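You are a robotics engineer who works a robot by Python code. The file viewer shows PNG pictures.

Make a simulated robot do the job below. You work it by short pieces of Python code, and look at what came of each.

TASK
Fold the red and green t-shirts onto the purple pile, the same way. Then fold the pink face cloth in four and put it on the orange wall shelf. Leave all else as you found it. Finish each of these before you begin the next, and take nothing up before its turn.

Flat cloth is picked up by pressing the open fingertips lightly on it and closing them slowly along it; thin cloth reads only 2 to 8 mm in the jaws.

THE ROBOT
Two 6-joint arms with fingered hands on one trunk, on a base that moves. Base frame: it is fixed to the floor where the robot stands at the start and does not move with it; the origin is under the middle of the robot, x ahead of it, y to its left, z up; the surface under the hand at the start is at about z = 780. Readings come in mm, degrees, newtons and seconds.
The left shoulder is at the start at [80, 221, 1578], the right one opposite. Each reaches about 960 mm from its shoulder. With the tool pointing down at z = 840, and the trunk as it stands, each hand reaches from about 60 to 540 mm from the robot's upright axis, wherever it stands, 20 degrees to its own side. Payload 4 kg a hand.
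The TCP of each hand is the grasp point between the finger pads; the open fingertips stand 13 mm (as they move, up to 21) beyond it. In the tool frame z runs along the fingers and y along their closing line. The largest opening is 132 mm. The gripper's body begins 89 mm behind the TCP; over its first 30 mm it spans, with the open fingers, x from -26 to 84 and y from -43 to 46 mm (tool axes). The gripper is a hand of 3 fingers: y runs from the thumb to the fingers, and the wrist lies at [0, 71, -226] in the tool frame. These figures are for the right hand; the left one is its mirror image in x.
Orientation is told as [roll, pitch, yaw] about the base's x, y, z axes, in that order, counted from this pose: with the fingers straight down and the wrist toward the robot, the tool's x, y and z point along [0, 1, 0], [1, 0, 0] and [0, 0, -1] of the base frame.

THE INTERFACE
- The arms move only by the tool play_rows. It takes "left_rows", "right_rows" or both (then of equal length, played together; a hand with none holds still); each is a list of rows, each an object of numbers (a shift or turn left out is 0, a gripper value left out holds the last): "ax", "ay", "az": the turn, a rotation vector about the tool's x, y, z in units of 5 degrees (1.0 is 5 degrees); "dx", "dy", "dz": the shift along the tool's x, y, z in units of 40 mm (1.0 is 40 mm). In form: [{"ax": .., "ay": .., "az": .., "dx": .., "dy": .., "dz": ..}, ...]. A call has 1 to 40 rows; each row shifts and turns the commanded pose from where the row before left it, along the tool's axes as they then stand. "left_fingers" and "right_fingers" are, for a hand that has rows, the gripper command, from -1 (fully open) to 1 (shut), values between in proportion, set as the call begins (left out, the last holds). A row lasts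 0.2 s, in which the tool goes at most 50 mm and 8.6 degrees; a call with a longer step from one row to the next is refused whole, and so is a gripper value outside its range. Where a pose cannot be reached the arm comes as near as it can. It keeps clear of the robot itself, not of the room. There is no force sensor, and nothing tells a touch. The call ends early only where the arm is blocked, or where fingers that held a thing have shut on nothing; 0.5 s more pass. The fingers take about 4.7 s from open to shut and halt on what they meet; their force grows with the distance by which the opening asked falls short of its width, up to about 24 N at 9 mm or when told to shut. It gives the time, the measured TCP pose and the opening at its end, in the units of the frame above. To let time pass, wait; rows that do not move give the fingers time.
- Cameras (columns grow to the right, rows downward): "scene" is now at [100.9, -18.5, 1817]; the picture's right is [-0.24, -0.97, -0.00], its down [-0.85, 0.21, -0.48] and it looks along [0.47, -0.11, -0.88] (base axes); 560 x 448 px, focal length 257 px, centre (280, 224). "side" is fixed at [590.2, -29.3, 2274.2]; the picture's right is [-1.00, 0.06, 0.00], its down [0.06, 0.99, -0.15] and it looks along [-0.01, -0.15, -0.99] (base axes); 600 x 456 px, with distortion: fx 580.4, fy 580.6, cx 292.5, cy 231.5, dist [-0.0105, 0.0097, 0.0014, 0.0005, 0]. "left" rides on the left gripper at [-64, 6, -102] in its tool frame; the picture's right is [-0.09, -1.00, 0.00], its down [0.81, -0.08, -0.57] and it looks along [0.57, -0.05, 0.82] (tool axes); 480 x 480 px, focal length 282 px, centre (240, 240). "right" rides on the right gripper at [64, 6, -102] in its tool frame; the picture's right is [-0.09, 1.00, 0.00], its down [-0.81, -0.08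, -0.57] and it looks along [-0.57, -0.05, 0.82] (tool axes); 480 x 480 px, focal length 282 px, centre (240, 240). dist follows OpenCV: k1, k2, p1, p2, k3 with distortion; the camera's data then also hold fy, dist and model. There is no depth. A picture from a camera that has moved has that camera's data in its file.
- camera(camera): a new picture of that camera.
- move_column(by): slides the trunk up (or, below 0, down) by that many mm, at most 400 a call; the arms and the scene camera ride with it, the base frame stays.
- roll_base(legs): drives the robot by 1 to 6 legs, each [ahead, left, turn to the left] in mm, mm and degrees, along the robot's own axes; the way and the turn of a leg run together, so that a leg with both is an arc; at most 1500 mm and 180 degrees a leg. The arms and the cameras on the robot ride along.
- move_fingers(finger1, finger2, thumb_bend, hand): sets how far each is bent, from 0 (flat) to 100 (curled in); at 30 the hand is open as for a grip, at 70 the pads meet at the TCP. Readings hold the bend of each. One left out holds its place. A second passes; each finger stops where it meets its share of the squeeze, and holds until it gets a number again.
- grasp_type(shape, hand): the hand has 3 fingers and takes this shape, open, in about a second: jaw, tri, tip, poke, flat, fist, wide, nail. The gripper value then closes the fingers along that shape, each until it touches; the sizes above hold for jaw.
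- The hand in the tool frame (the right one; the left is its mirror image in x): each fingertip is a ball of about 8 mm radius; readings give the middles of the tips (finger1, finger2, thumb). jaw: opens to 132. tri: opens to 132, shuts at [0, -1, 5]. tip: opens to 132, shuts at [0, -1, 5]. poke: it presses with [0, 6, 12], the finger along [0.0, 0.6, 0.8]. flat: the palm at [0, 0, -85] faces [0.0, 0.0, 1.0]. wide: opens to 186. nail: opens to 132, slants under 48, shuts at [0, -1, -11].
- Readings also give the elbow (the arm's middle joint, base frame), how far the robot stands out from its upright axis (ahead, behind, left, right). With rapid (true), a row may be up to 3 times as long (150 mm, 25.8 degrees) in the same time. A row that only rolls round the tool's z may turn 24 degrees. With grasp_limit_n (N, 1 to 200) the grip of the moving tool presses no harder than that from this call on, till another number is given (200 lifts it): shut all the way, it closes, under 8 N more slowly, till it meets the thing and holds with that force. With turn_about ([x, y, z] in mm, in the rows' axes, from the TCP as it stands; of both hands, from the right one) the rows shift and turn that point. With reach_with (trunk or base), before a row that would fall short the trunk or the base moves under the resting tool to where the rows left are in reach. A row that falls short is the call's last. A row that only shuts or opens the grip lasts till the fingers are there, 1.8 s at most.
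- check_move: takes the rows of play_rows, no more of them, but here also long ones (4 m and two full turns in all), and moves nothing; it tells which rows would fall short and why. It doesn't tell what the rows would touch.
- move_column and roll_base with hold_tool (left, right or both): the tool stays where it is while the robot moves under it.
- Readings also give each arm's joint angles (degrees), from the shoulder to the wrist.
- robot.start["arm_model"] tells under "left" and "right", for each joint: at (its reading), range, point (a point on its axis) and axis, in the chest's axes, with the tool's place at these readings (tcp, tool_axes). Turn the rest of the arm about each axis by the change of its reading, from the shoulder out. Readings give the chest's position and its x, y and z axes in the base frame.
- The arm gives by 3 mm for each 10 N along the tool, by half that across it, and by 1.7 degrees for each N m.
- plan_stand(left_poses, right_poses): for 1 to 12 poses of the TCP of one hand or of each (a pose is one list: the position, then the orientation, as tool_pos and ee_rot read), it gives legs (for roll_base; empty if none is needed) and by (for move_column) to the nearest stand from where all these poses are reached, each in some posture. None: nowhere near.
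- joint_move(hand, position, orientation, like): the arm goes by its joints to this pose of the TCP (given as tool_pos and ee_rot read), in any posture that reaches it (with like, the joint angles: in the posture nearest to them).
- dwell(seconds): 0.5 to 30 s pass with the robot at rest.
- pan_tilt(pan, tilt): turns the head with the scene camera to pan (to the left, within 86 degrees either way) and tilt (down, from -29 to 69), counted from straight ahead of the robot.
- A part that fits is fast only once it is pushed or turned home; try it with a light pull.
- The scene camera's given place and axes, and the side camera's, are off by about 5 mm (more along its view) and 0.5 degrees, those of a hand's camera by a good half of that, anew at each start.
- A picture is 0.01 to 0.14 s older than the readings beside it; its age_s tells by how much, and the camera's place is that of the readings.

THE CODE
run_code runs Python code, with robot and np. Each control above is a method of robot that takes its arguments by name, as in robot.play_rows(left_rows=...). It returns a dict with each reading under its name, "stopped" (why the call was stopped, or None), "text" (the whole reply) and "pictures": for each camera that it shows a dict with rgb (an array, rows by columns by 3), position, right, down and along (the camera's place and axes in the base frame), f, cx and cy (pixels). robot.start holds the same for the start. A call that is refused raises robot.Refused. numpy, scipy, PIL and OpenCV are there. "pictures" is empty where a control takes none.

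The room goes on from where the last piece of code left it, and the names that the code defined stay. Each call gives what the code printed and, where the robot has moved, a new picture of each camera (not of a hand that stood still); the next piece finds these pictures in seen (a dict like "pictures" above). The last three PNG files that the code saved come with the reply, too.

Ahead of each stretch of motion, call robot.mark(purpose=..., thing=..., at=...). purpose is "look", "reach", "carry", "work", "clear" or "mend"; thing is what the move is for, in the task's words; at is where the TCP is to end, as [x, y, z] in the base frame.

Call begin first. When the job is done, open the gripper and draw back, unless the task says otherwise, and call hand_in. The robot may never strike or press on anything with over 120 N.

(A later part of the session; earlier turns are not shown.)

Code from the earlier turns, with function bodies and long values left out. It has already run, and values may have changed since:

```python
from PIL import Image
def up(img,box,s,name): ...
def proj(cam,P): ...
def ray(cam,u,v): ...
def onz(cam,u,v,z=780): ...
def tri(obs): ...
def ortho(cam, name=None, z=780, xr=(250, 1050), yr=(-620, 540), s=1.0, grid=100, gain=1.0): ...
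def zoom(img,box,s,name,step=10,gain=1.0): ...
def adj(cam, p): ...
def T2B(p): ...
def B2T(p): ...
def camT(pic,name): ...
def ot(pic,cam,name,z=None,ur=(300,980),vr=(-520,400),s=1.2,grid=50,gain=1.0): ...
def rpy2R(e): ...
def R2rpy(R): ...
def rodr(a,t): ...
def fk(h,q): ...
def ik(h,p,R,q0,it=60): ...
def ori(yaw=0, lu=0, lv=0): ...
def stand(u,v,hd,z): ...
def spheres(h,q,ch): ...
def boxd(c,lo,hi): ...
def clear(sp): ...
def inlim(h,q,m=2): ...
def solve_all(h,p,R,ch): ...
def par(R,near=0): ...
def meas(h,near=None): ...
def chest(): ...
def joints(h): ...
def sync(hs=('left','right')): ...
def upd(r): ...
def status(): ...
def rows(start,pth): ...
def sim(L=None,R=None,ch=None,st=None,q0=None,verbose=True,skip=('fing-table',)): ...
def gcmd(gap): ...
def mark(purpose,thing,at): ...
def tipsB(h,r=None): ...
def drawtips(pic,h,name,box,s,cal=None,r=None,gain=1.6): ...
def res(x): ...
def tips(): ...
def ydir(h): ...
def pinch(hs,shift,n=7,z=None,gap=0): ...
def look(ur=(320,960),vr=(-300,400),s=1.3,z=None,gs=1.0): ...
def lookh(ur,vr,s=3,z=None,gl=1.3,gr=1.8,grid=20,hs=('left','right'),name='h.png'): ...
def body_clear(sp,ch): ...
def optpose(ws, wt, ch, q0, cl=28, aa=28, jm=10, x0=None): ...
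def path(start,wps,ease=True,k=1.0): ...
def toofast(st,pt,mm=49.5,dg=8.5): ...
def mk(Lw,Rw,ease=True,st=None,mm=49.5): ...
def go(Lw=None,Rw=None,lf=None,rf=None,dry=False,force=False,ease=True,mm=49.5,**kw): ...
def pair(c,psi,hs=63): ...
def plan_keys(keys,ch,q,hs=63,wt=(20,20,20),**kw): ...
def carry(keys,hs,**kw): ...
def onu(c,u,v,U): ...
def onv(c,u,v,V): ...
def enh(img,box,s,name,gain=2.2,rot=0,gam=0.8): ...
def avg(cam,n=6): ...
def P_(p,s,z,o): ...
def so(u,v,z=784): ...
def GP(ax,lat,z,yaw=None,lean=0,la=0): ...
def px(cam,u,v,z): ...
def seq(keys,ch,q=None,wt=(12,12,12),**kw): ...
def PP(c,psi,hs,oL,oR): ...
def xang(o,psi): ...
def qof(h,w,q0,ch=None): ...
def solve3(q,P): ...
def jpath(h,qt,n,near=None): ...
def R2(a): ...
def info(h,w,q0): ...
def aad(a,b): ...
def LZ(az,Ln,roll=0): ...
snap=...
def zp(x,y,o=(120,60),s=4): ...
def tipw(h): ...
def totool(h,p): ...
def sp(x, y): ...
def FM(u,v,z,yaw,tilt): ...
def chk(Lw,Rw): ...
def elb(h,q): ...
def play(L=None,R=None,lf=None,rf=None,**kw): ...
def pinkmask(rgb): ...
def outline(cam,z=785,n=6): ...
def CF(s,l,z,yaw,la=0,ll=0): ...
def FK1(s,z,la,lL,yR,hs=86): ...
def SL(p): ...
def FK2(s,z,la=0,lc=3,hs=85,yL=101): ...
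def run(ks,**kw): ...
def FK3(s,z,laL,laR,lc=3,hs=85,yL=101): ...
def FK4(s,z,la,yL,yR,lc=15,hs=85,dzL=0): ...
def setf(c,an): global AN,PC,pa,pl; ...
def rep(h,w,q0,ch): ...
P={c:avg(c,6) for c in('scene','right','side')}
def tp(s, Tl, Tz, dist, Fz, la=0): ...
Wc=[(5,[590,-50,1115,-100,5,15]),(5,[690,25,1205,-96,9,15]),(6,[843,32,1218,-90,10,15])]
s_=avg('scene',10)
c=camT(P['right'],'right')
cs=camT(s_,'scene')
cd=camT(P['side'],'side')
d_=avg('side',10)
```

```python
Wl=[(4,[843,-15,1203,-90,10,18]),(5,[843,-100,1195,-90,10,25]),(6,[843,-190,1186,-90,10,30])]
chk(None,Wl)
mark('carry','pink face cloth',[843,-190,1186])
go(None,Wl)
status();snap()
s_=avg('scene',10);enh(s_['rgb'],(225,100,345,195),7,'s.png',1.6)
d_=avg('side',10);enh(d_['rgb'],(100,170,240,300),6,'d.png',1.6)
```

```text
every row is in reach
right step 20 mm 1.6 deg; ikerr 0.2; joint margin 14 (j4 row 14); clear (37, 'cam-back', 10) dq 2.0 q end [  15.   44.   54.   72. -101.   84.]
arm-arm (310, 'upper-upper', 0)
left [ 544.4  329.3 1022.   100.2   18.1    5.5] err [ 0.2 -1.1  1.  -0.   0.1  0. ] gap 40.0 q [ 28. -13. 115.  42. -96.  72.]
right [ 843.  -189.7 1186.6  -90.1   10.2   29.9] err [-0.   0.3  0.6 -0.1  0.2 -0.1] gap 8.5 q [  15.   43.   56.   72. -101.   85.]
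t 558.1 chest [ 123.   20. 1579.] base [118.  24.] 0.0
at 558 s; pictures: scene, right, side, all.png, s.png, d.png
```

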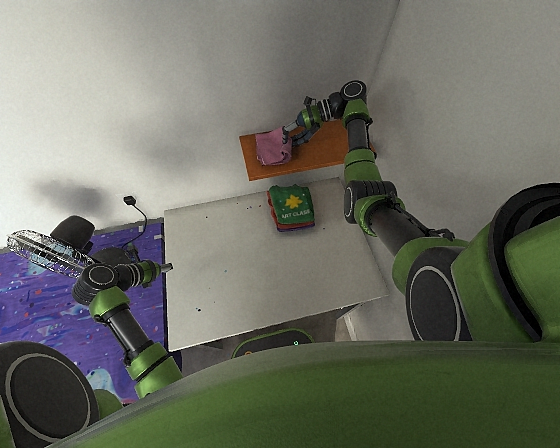

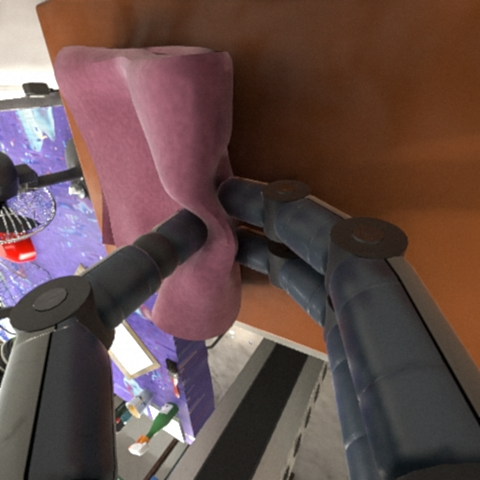

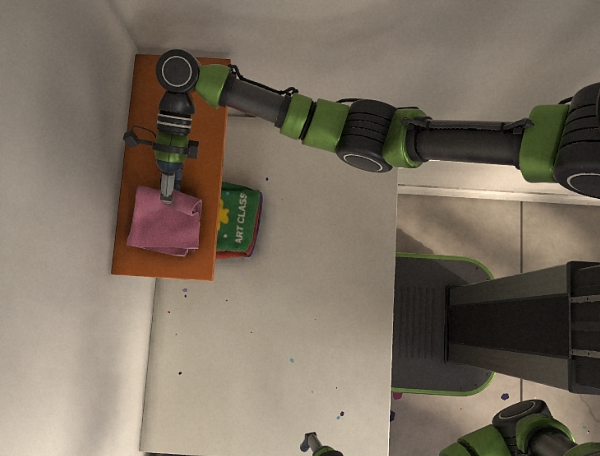

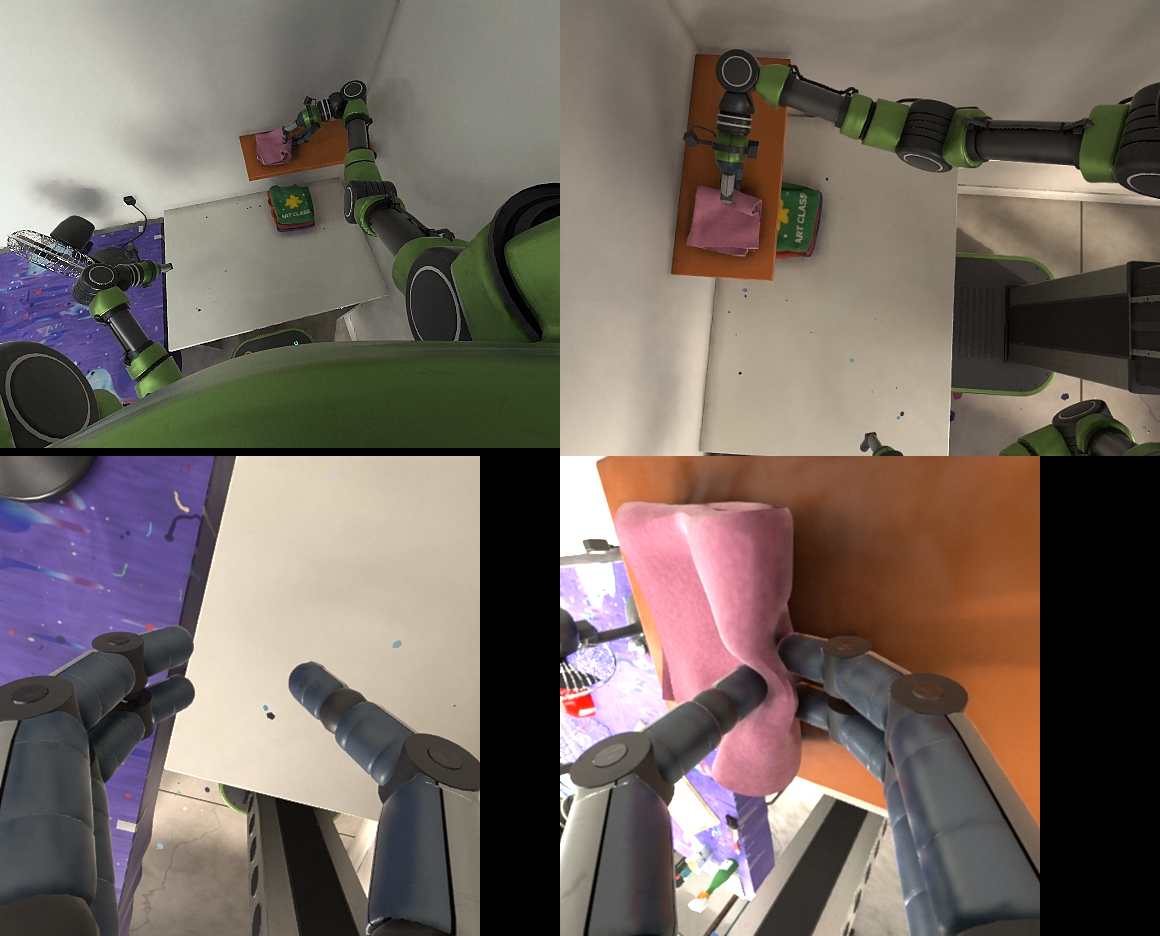

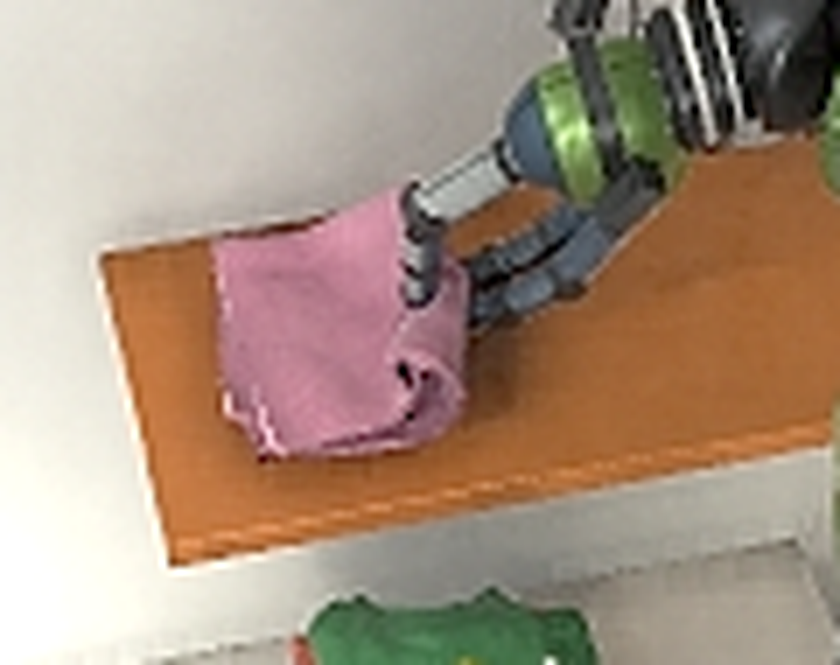

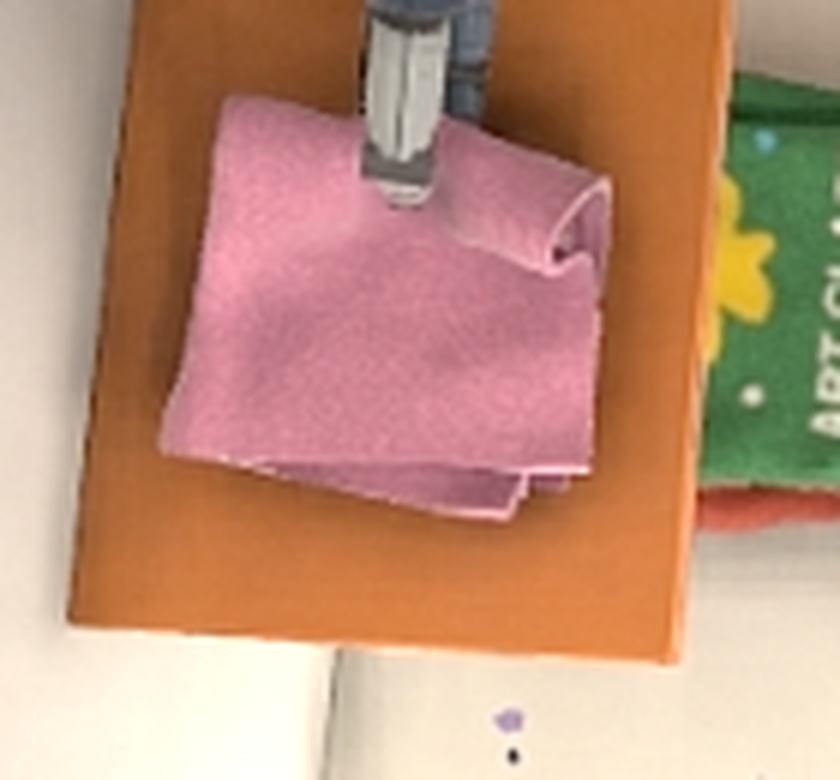

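```python
mark('clear','pink face cloth',[835,-235,1215])
go(None,[(6,[843,-208,1187,-90,10,29]),(4,[838,-232,1212,-90,10,24])],rf=gcmd(48))
status();snap()
s_=avg('scene',10);enh(s_['rgb'],(225,100,345,195),7,'s.png',1.6)
d_=avg('side',10);enh(d_['rgb'],(100,160,240,290),6,'d.png',1.6)
```

```text
right step 12 mm 1.7 deg; ikerr 0.2; joint margin 10 (j4 row 9); clear (37, 'cam-back', 0) dq 2.0 q end [  17.   45.   59.   67. -105.   88.]
arm-arm (345, 'upper-upper', 0)
left [ 544.3  329.2 1022.   100.2   18.1    5.5] err [ 0.1 -1.2  1.  -0.   0.1  0. ] gap 40.0 q [ 28. -13. 115.  42. -96.  72.]
right [ 837.6 -231.5 1212.6  -90.    10.2   24.1] err [-0.4  0.5  0.6 -0.   0.2  0.1] gap 48.5 q [  17.   44.   61.   68. -106.   89.]
t 561.1 chest [ 123.   19. 1579.] base [118.  24.] 0.0
at 561 s; pictures: scene, right, side, all.png, s.png, d.png
```

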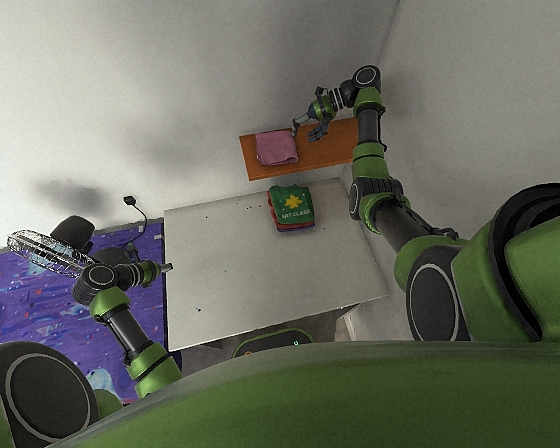

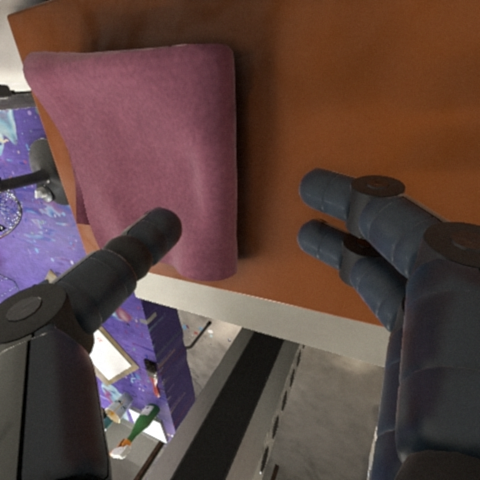

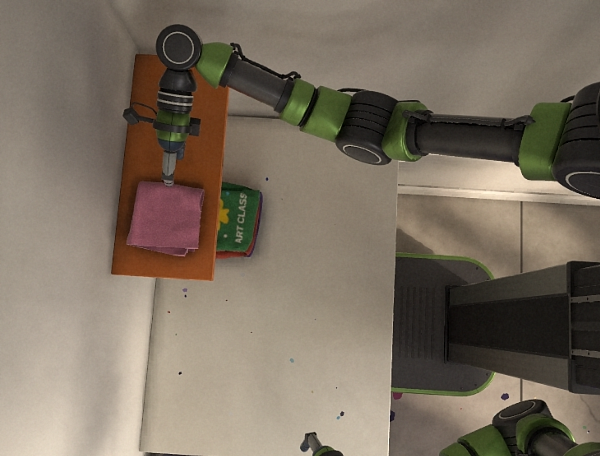

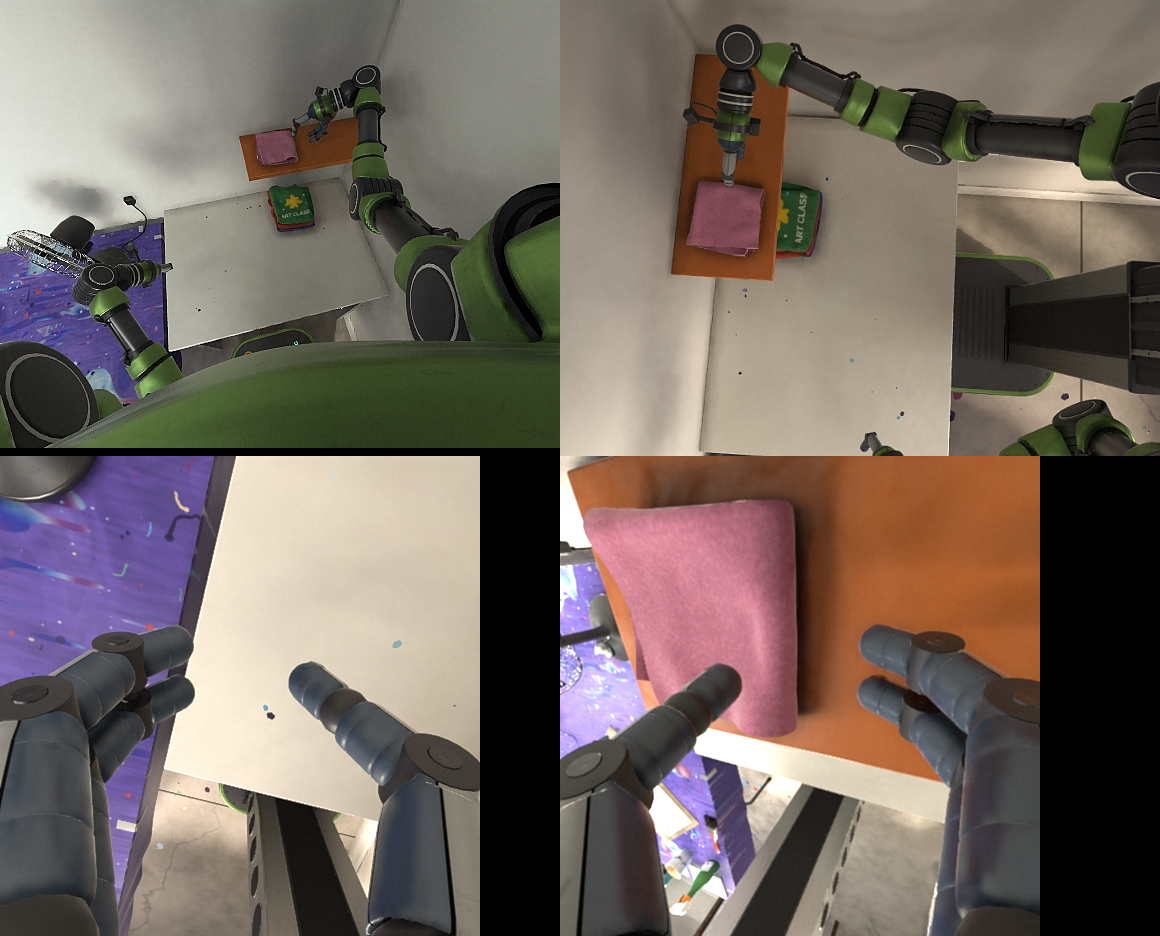

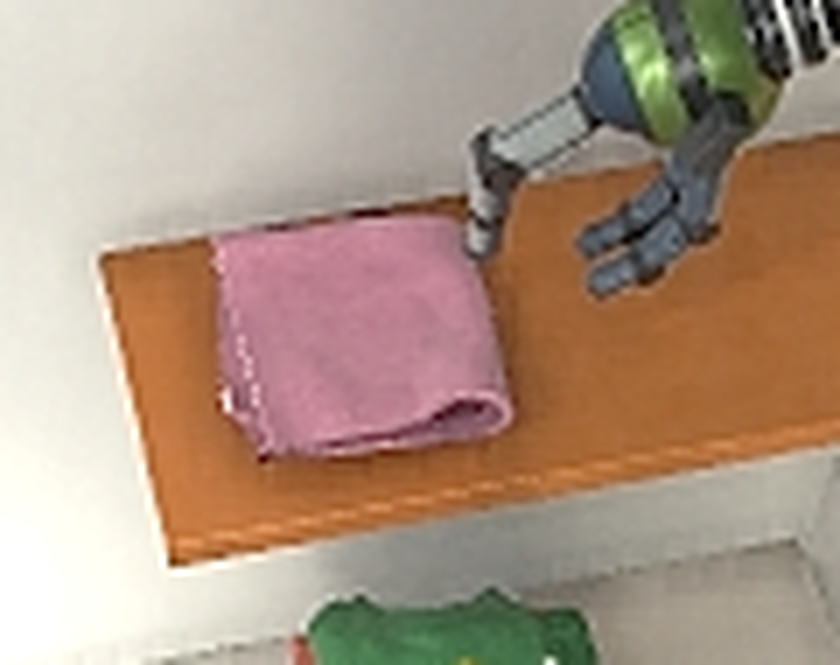

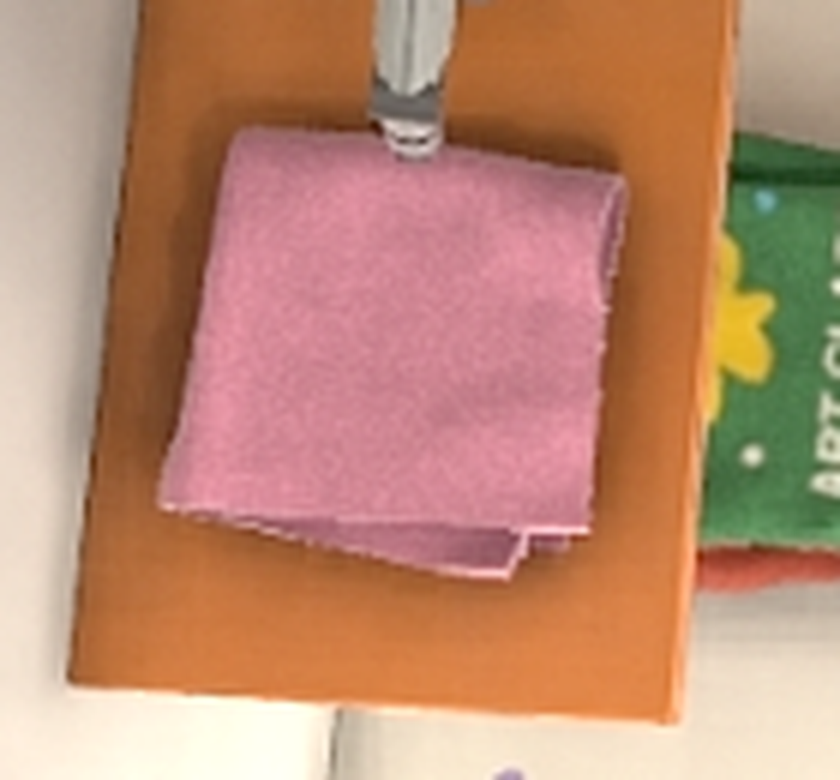

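```python
Wb=[(3,[790,-225,1245,-93,10,18]),(7,[560,-215,1235,-100,8,12])]
chk(None,Wb)
mark('clear','pink face cloth',Wb[-1][1])
go(None,Wb,rf=gcmd(100))
status();snap(8)
enh(P['scene']['rgb'],(230,110,350,245),7,'s.png',1.6)
enh(P['side']['rgb'],(100,150,290,300),5,'d.png',1.6)
```

```text
right hand would fall short: row 7, 8, 9 (row 7: joint 5 at its end (1 is at the shoulder); short by 32.0 mm and 1.0 degrees; no clear posture reaches the last pose from here; it does with the base -100.0 mm ahead and 0.0 to the left; it does with the tool turned by [7.0, -13.0, -1.0] degrees about the base axes; with reach_with the robot looks for a place from which the rows are in reach)
right step 44 mm 2.8 deg; ikerr 0.1; joint margin -5 (j4 row 9); clear (51, 'cam-back', 0) dq 9.0 q end [  22.    7.  130.   68. -120.  122.]
arm-arm (322, 'upper-upper', 9)
Traceback (most recent call last):
  File "code263", line 4, in <module>
    go(None,Wb,rf=gcmd(100))
    ~~^^^^^^^^^^^^^^^^^^^^^^
  File "code33", line 26, in go
    if not ok and not force: raise Exception('plan not ok')
                             ^^^^^^^^^^^^^^^^^^^^^^^^^^^^^^
Exception: plan not ok
at 561 s; pictures: scene, side
```

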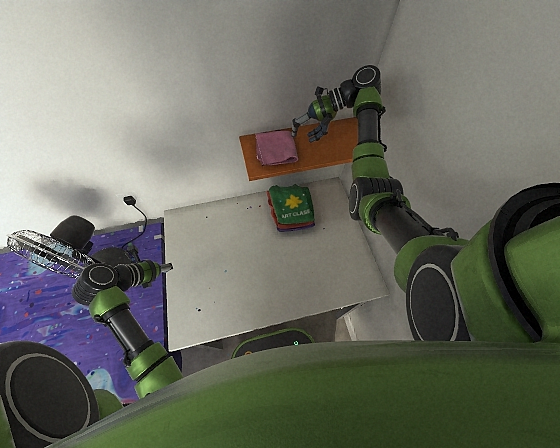

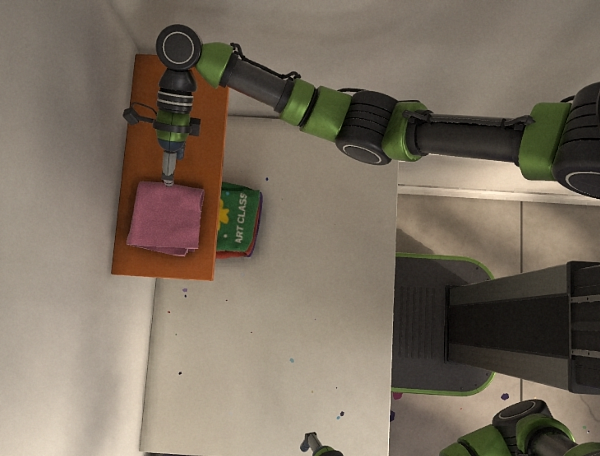

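```python
for Wb in ([(3,[790,-222,1240,-97,12,18]),(4,[650,-205,1215,-110,15,14]),(4,[560,-195,1130,-118,15,12])],
           [(3,[790,-222,1240,-97,12,18]),(4,[650,-190,1215,-110,15,16]),(4,[560,-170,1130,-115,15,16])]):
    chk(None,Wb);go(None,Wb,dry=True)
```

```text
every row is in reach
right step 41 mm 3.6 deg; ikerr 0.0; joint margin 9 (j4 row 1); clear (51, 'cam-back', 0) dq 10.0 q end [ 21. -11. 127.  56. -93. 110.]
arm-arm (285, 'upper-upper', 10)
every row is in reach
right step 41 mm 3.7 deg; ikerr 0.0; joint margin 9 (j4 row 1); clear (51, 'cam-back', 0) dq 11.0 q end [ 19. -11. 126.  59. -93. 110.]
arm-arm (285, 'upper-upper', 10)
at 561 s; pictures: scene, side
```

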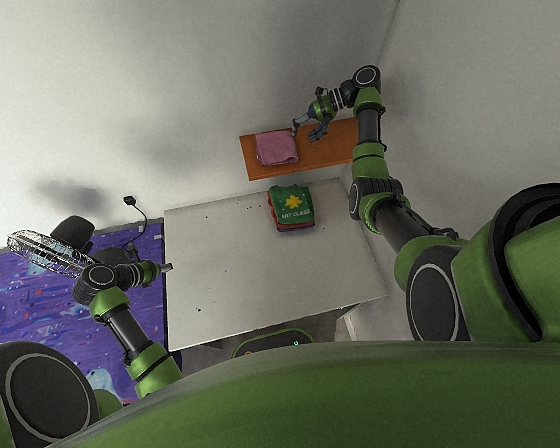

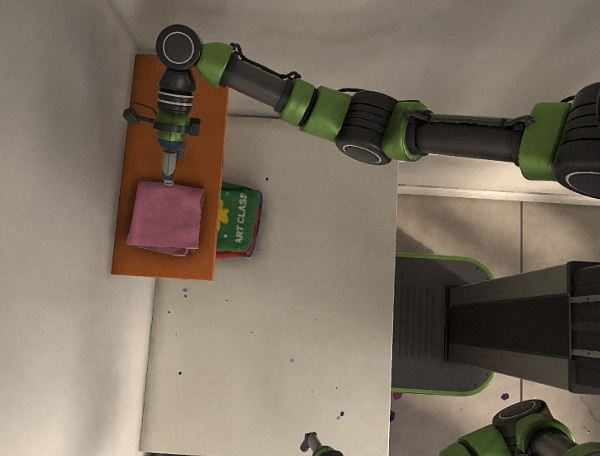

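```python
Wb=[(3,[790,-222,1240,-97,12,18]),(4,[650,-205,1215,-110,15,14]),(4,[560,-195,1130,-118,15,12])]
mark('clear','pink face cloth',Wb[-1][1])
go(None,Wb,rf=gcmd(100))
status();snap(8)
enh(P['scene']['rgb'],(230,110,350,245),7,'s.png',1.6)
enh(P['side']['rgb'],(100,150,290,300),5,'d.png',1.6)
```

```text
right step 41 mm 3.6 deg; ikerr 0.0; joint margin 9 (j4 row 1); clear (51, 'cam-back', 0) dq 10.0 q end [ 21. -11. 127.  56. -93. 110.]
arm-arm (285, 'upper-upper', 10)
left [ 544.7  329.7 1021.8  100.2   18.1    5.5] err [ 0.5 -0.6  0.8 -0.   0.1  0. ] gap 40.0 q [ 28. -13. 115.  42. -96.  72.]
right [ 559.8 -194.6 1130.6 -117.7   15.3   12.3] err [-0.2  0.4  0.6  0.3  0.3  0.3] gap 100.3 q [ 21. -11. 128.  56. -93. 110.]
t 563.9 chest [ 121.   20. 1579.] base [118.  24.] 0.0
at 564 s; pictures: scene, right, side, all.png, s.png, d.png
```

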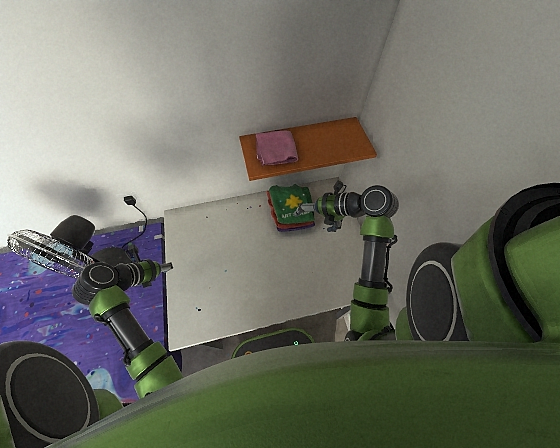

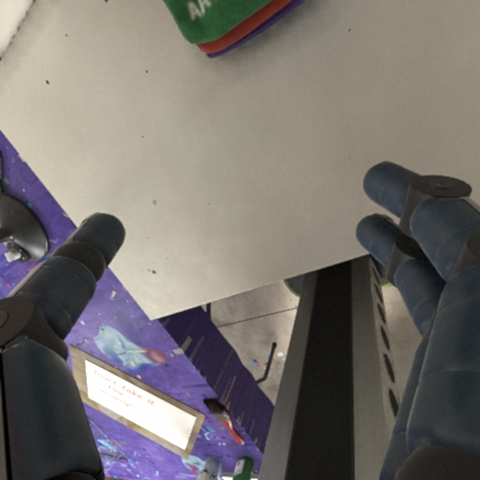

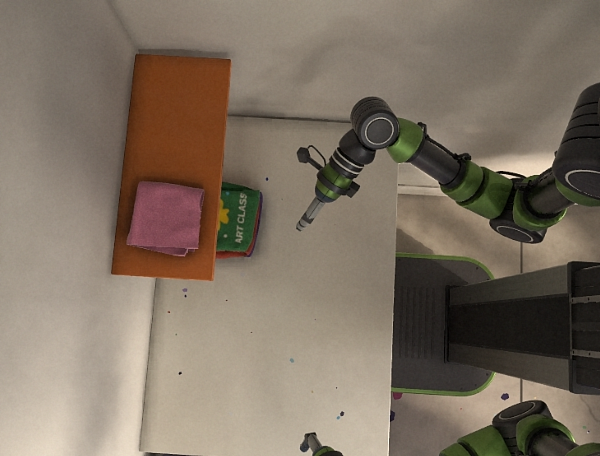

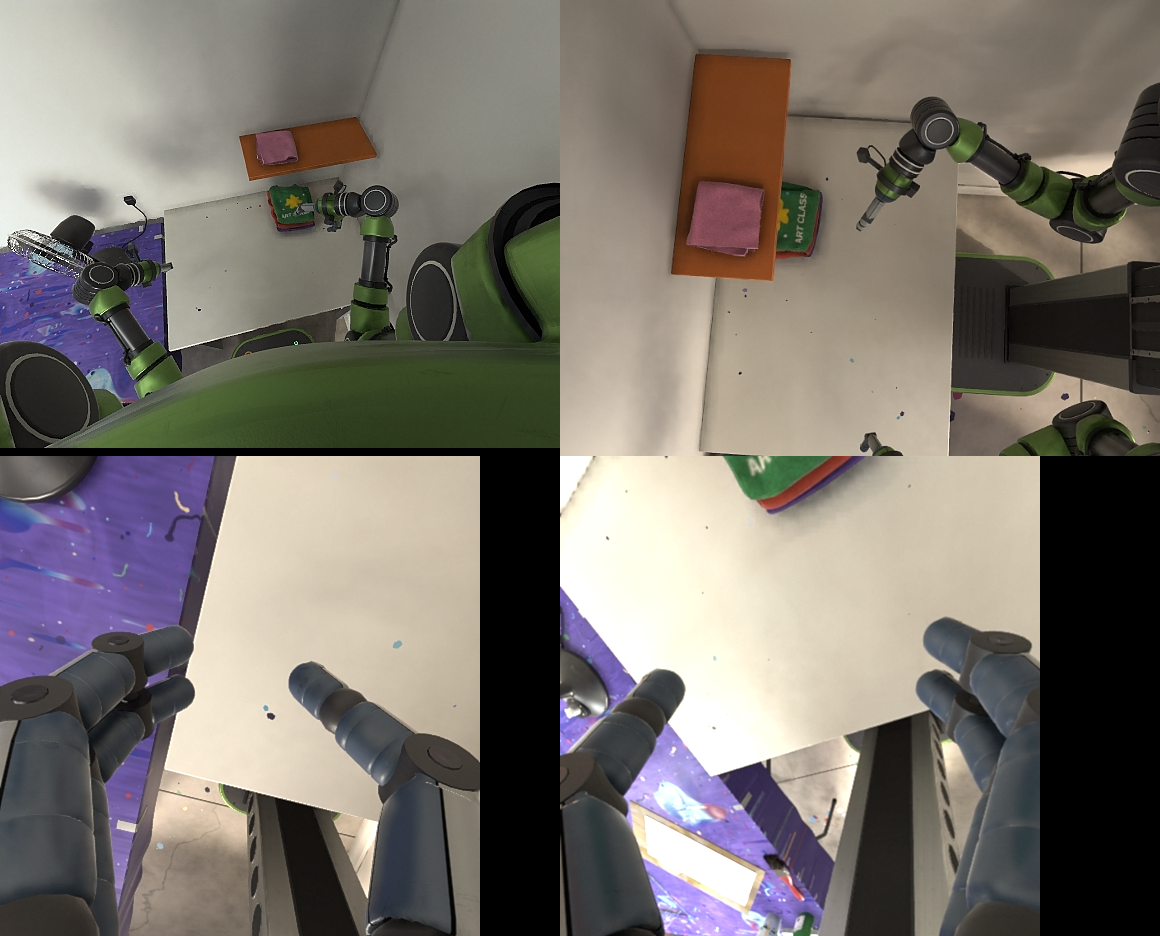

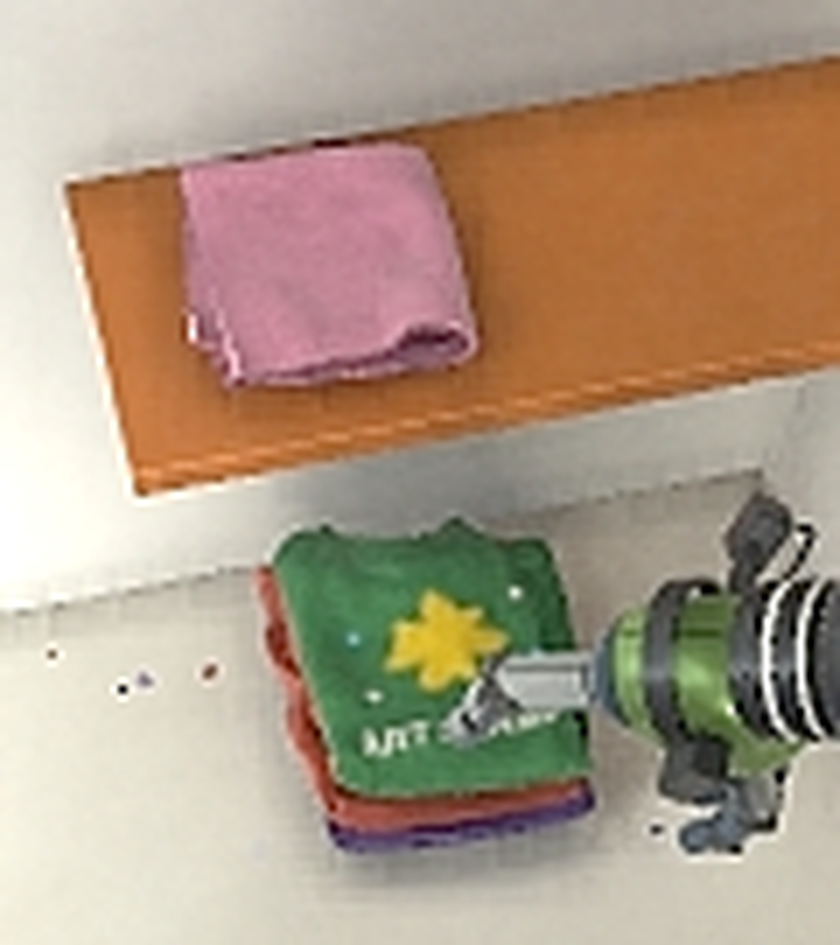

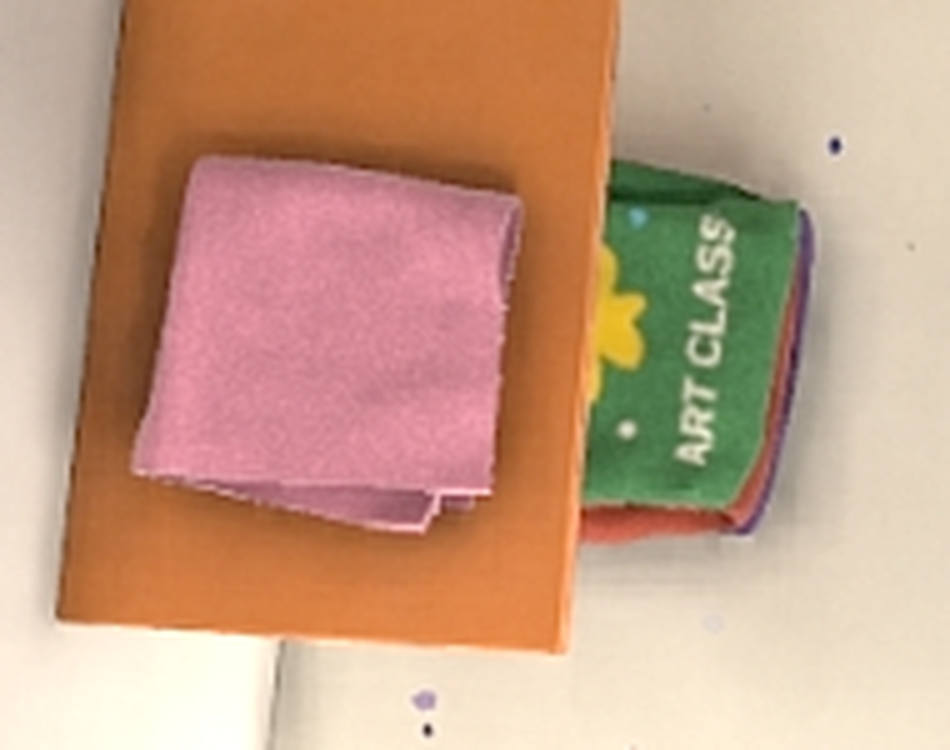

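```python
cd=camT(P['side'],'side')
for n,(x,y) in dict(spine_far=(198,157),spine_near=(521,198),end_near=(491,493),end_far=(133,470),inner=(422,532)).items():
    print(n,np.round(onz(cd,100+x/5-.5,150+y/5-.5,1165)[:2]))
S=robot.start['pictures']
I=Image.new('RGB',(1160,912))
I.paste(Image.fromarray(S['scene']['rgb']),(0,0));I.paste(Image.fromarray(S['side']['rgb']),(560,0))
I.paste(Image.fromarray(P['scene']['rgb']),(0,456));I.paste(Image.fromarray(P['side']['rgb']),(560,456));I.save('cmp.png')
```

```text
spine_far [ 909. -211.]
spine_near [ 780. -201.]
end_near [782. -84.]
end_far [921. -85.]
inner [807. -67.]
at 564 s; pictures: cmp.png
```

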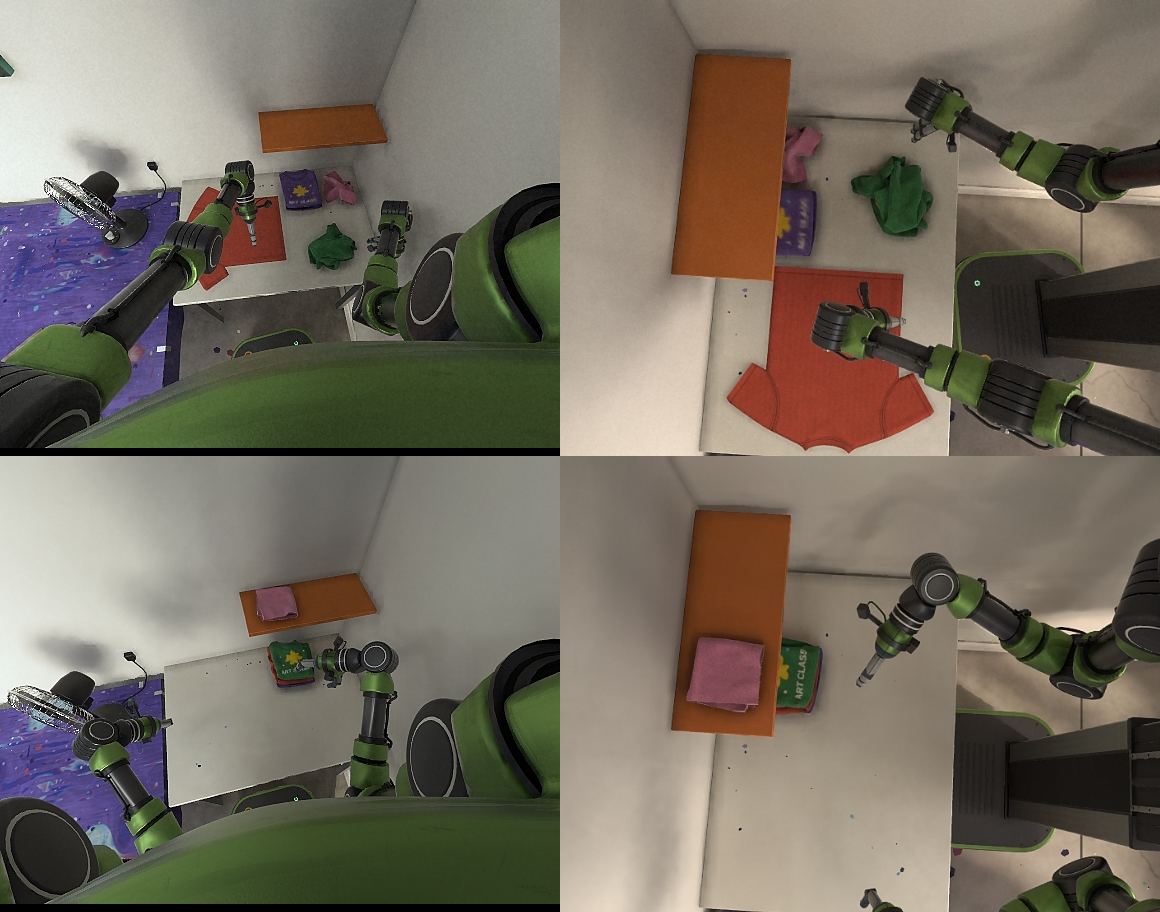

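Request:
hand_in()

```text
Handed in.
```

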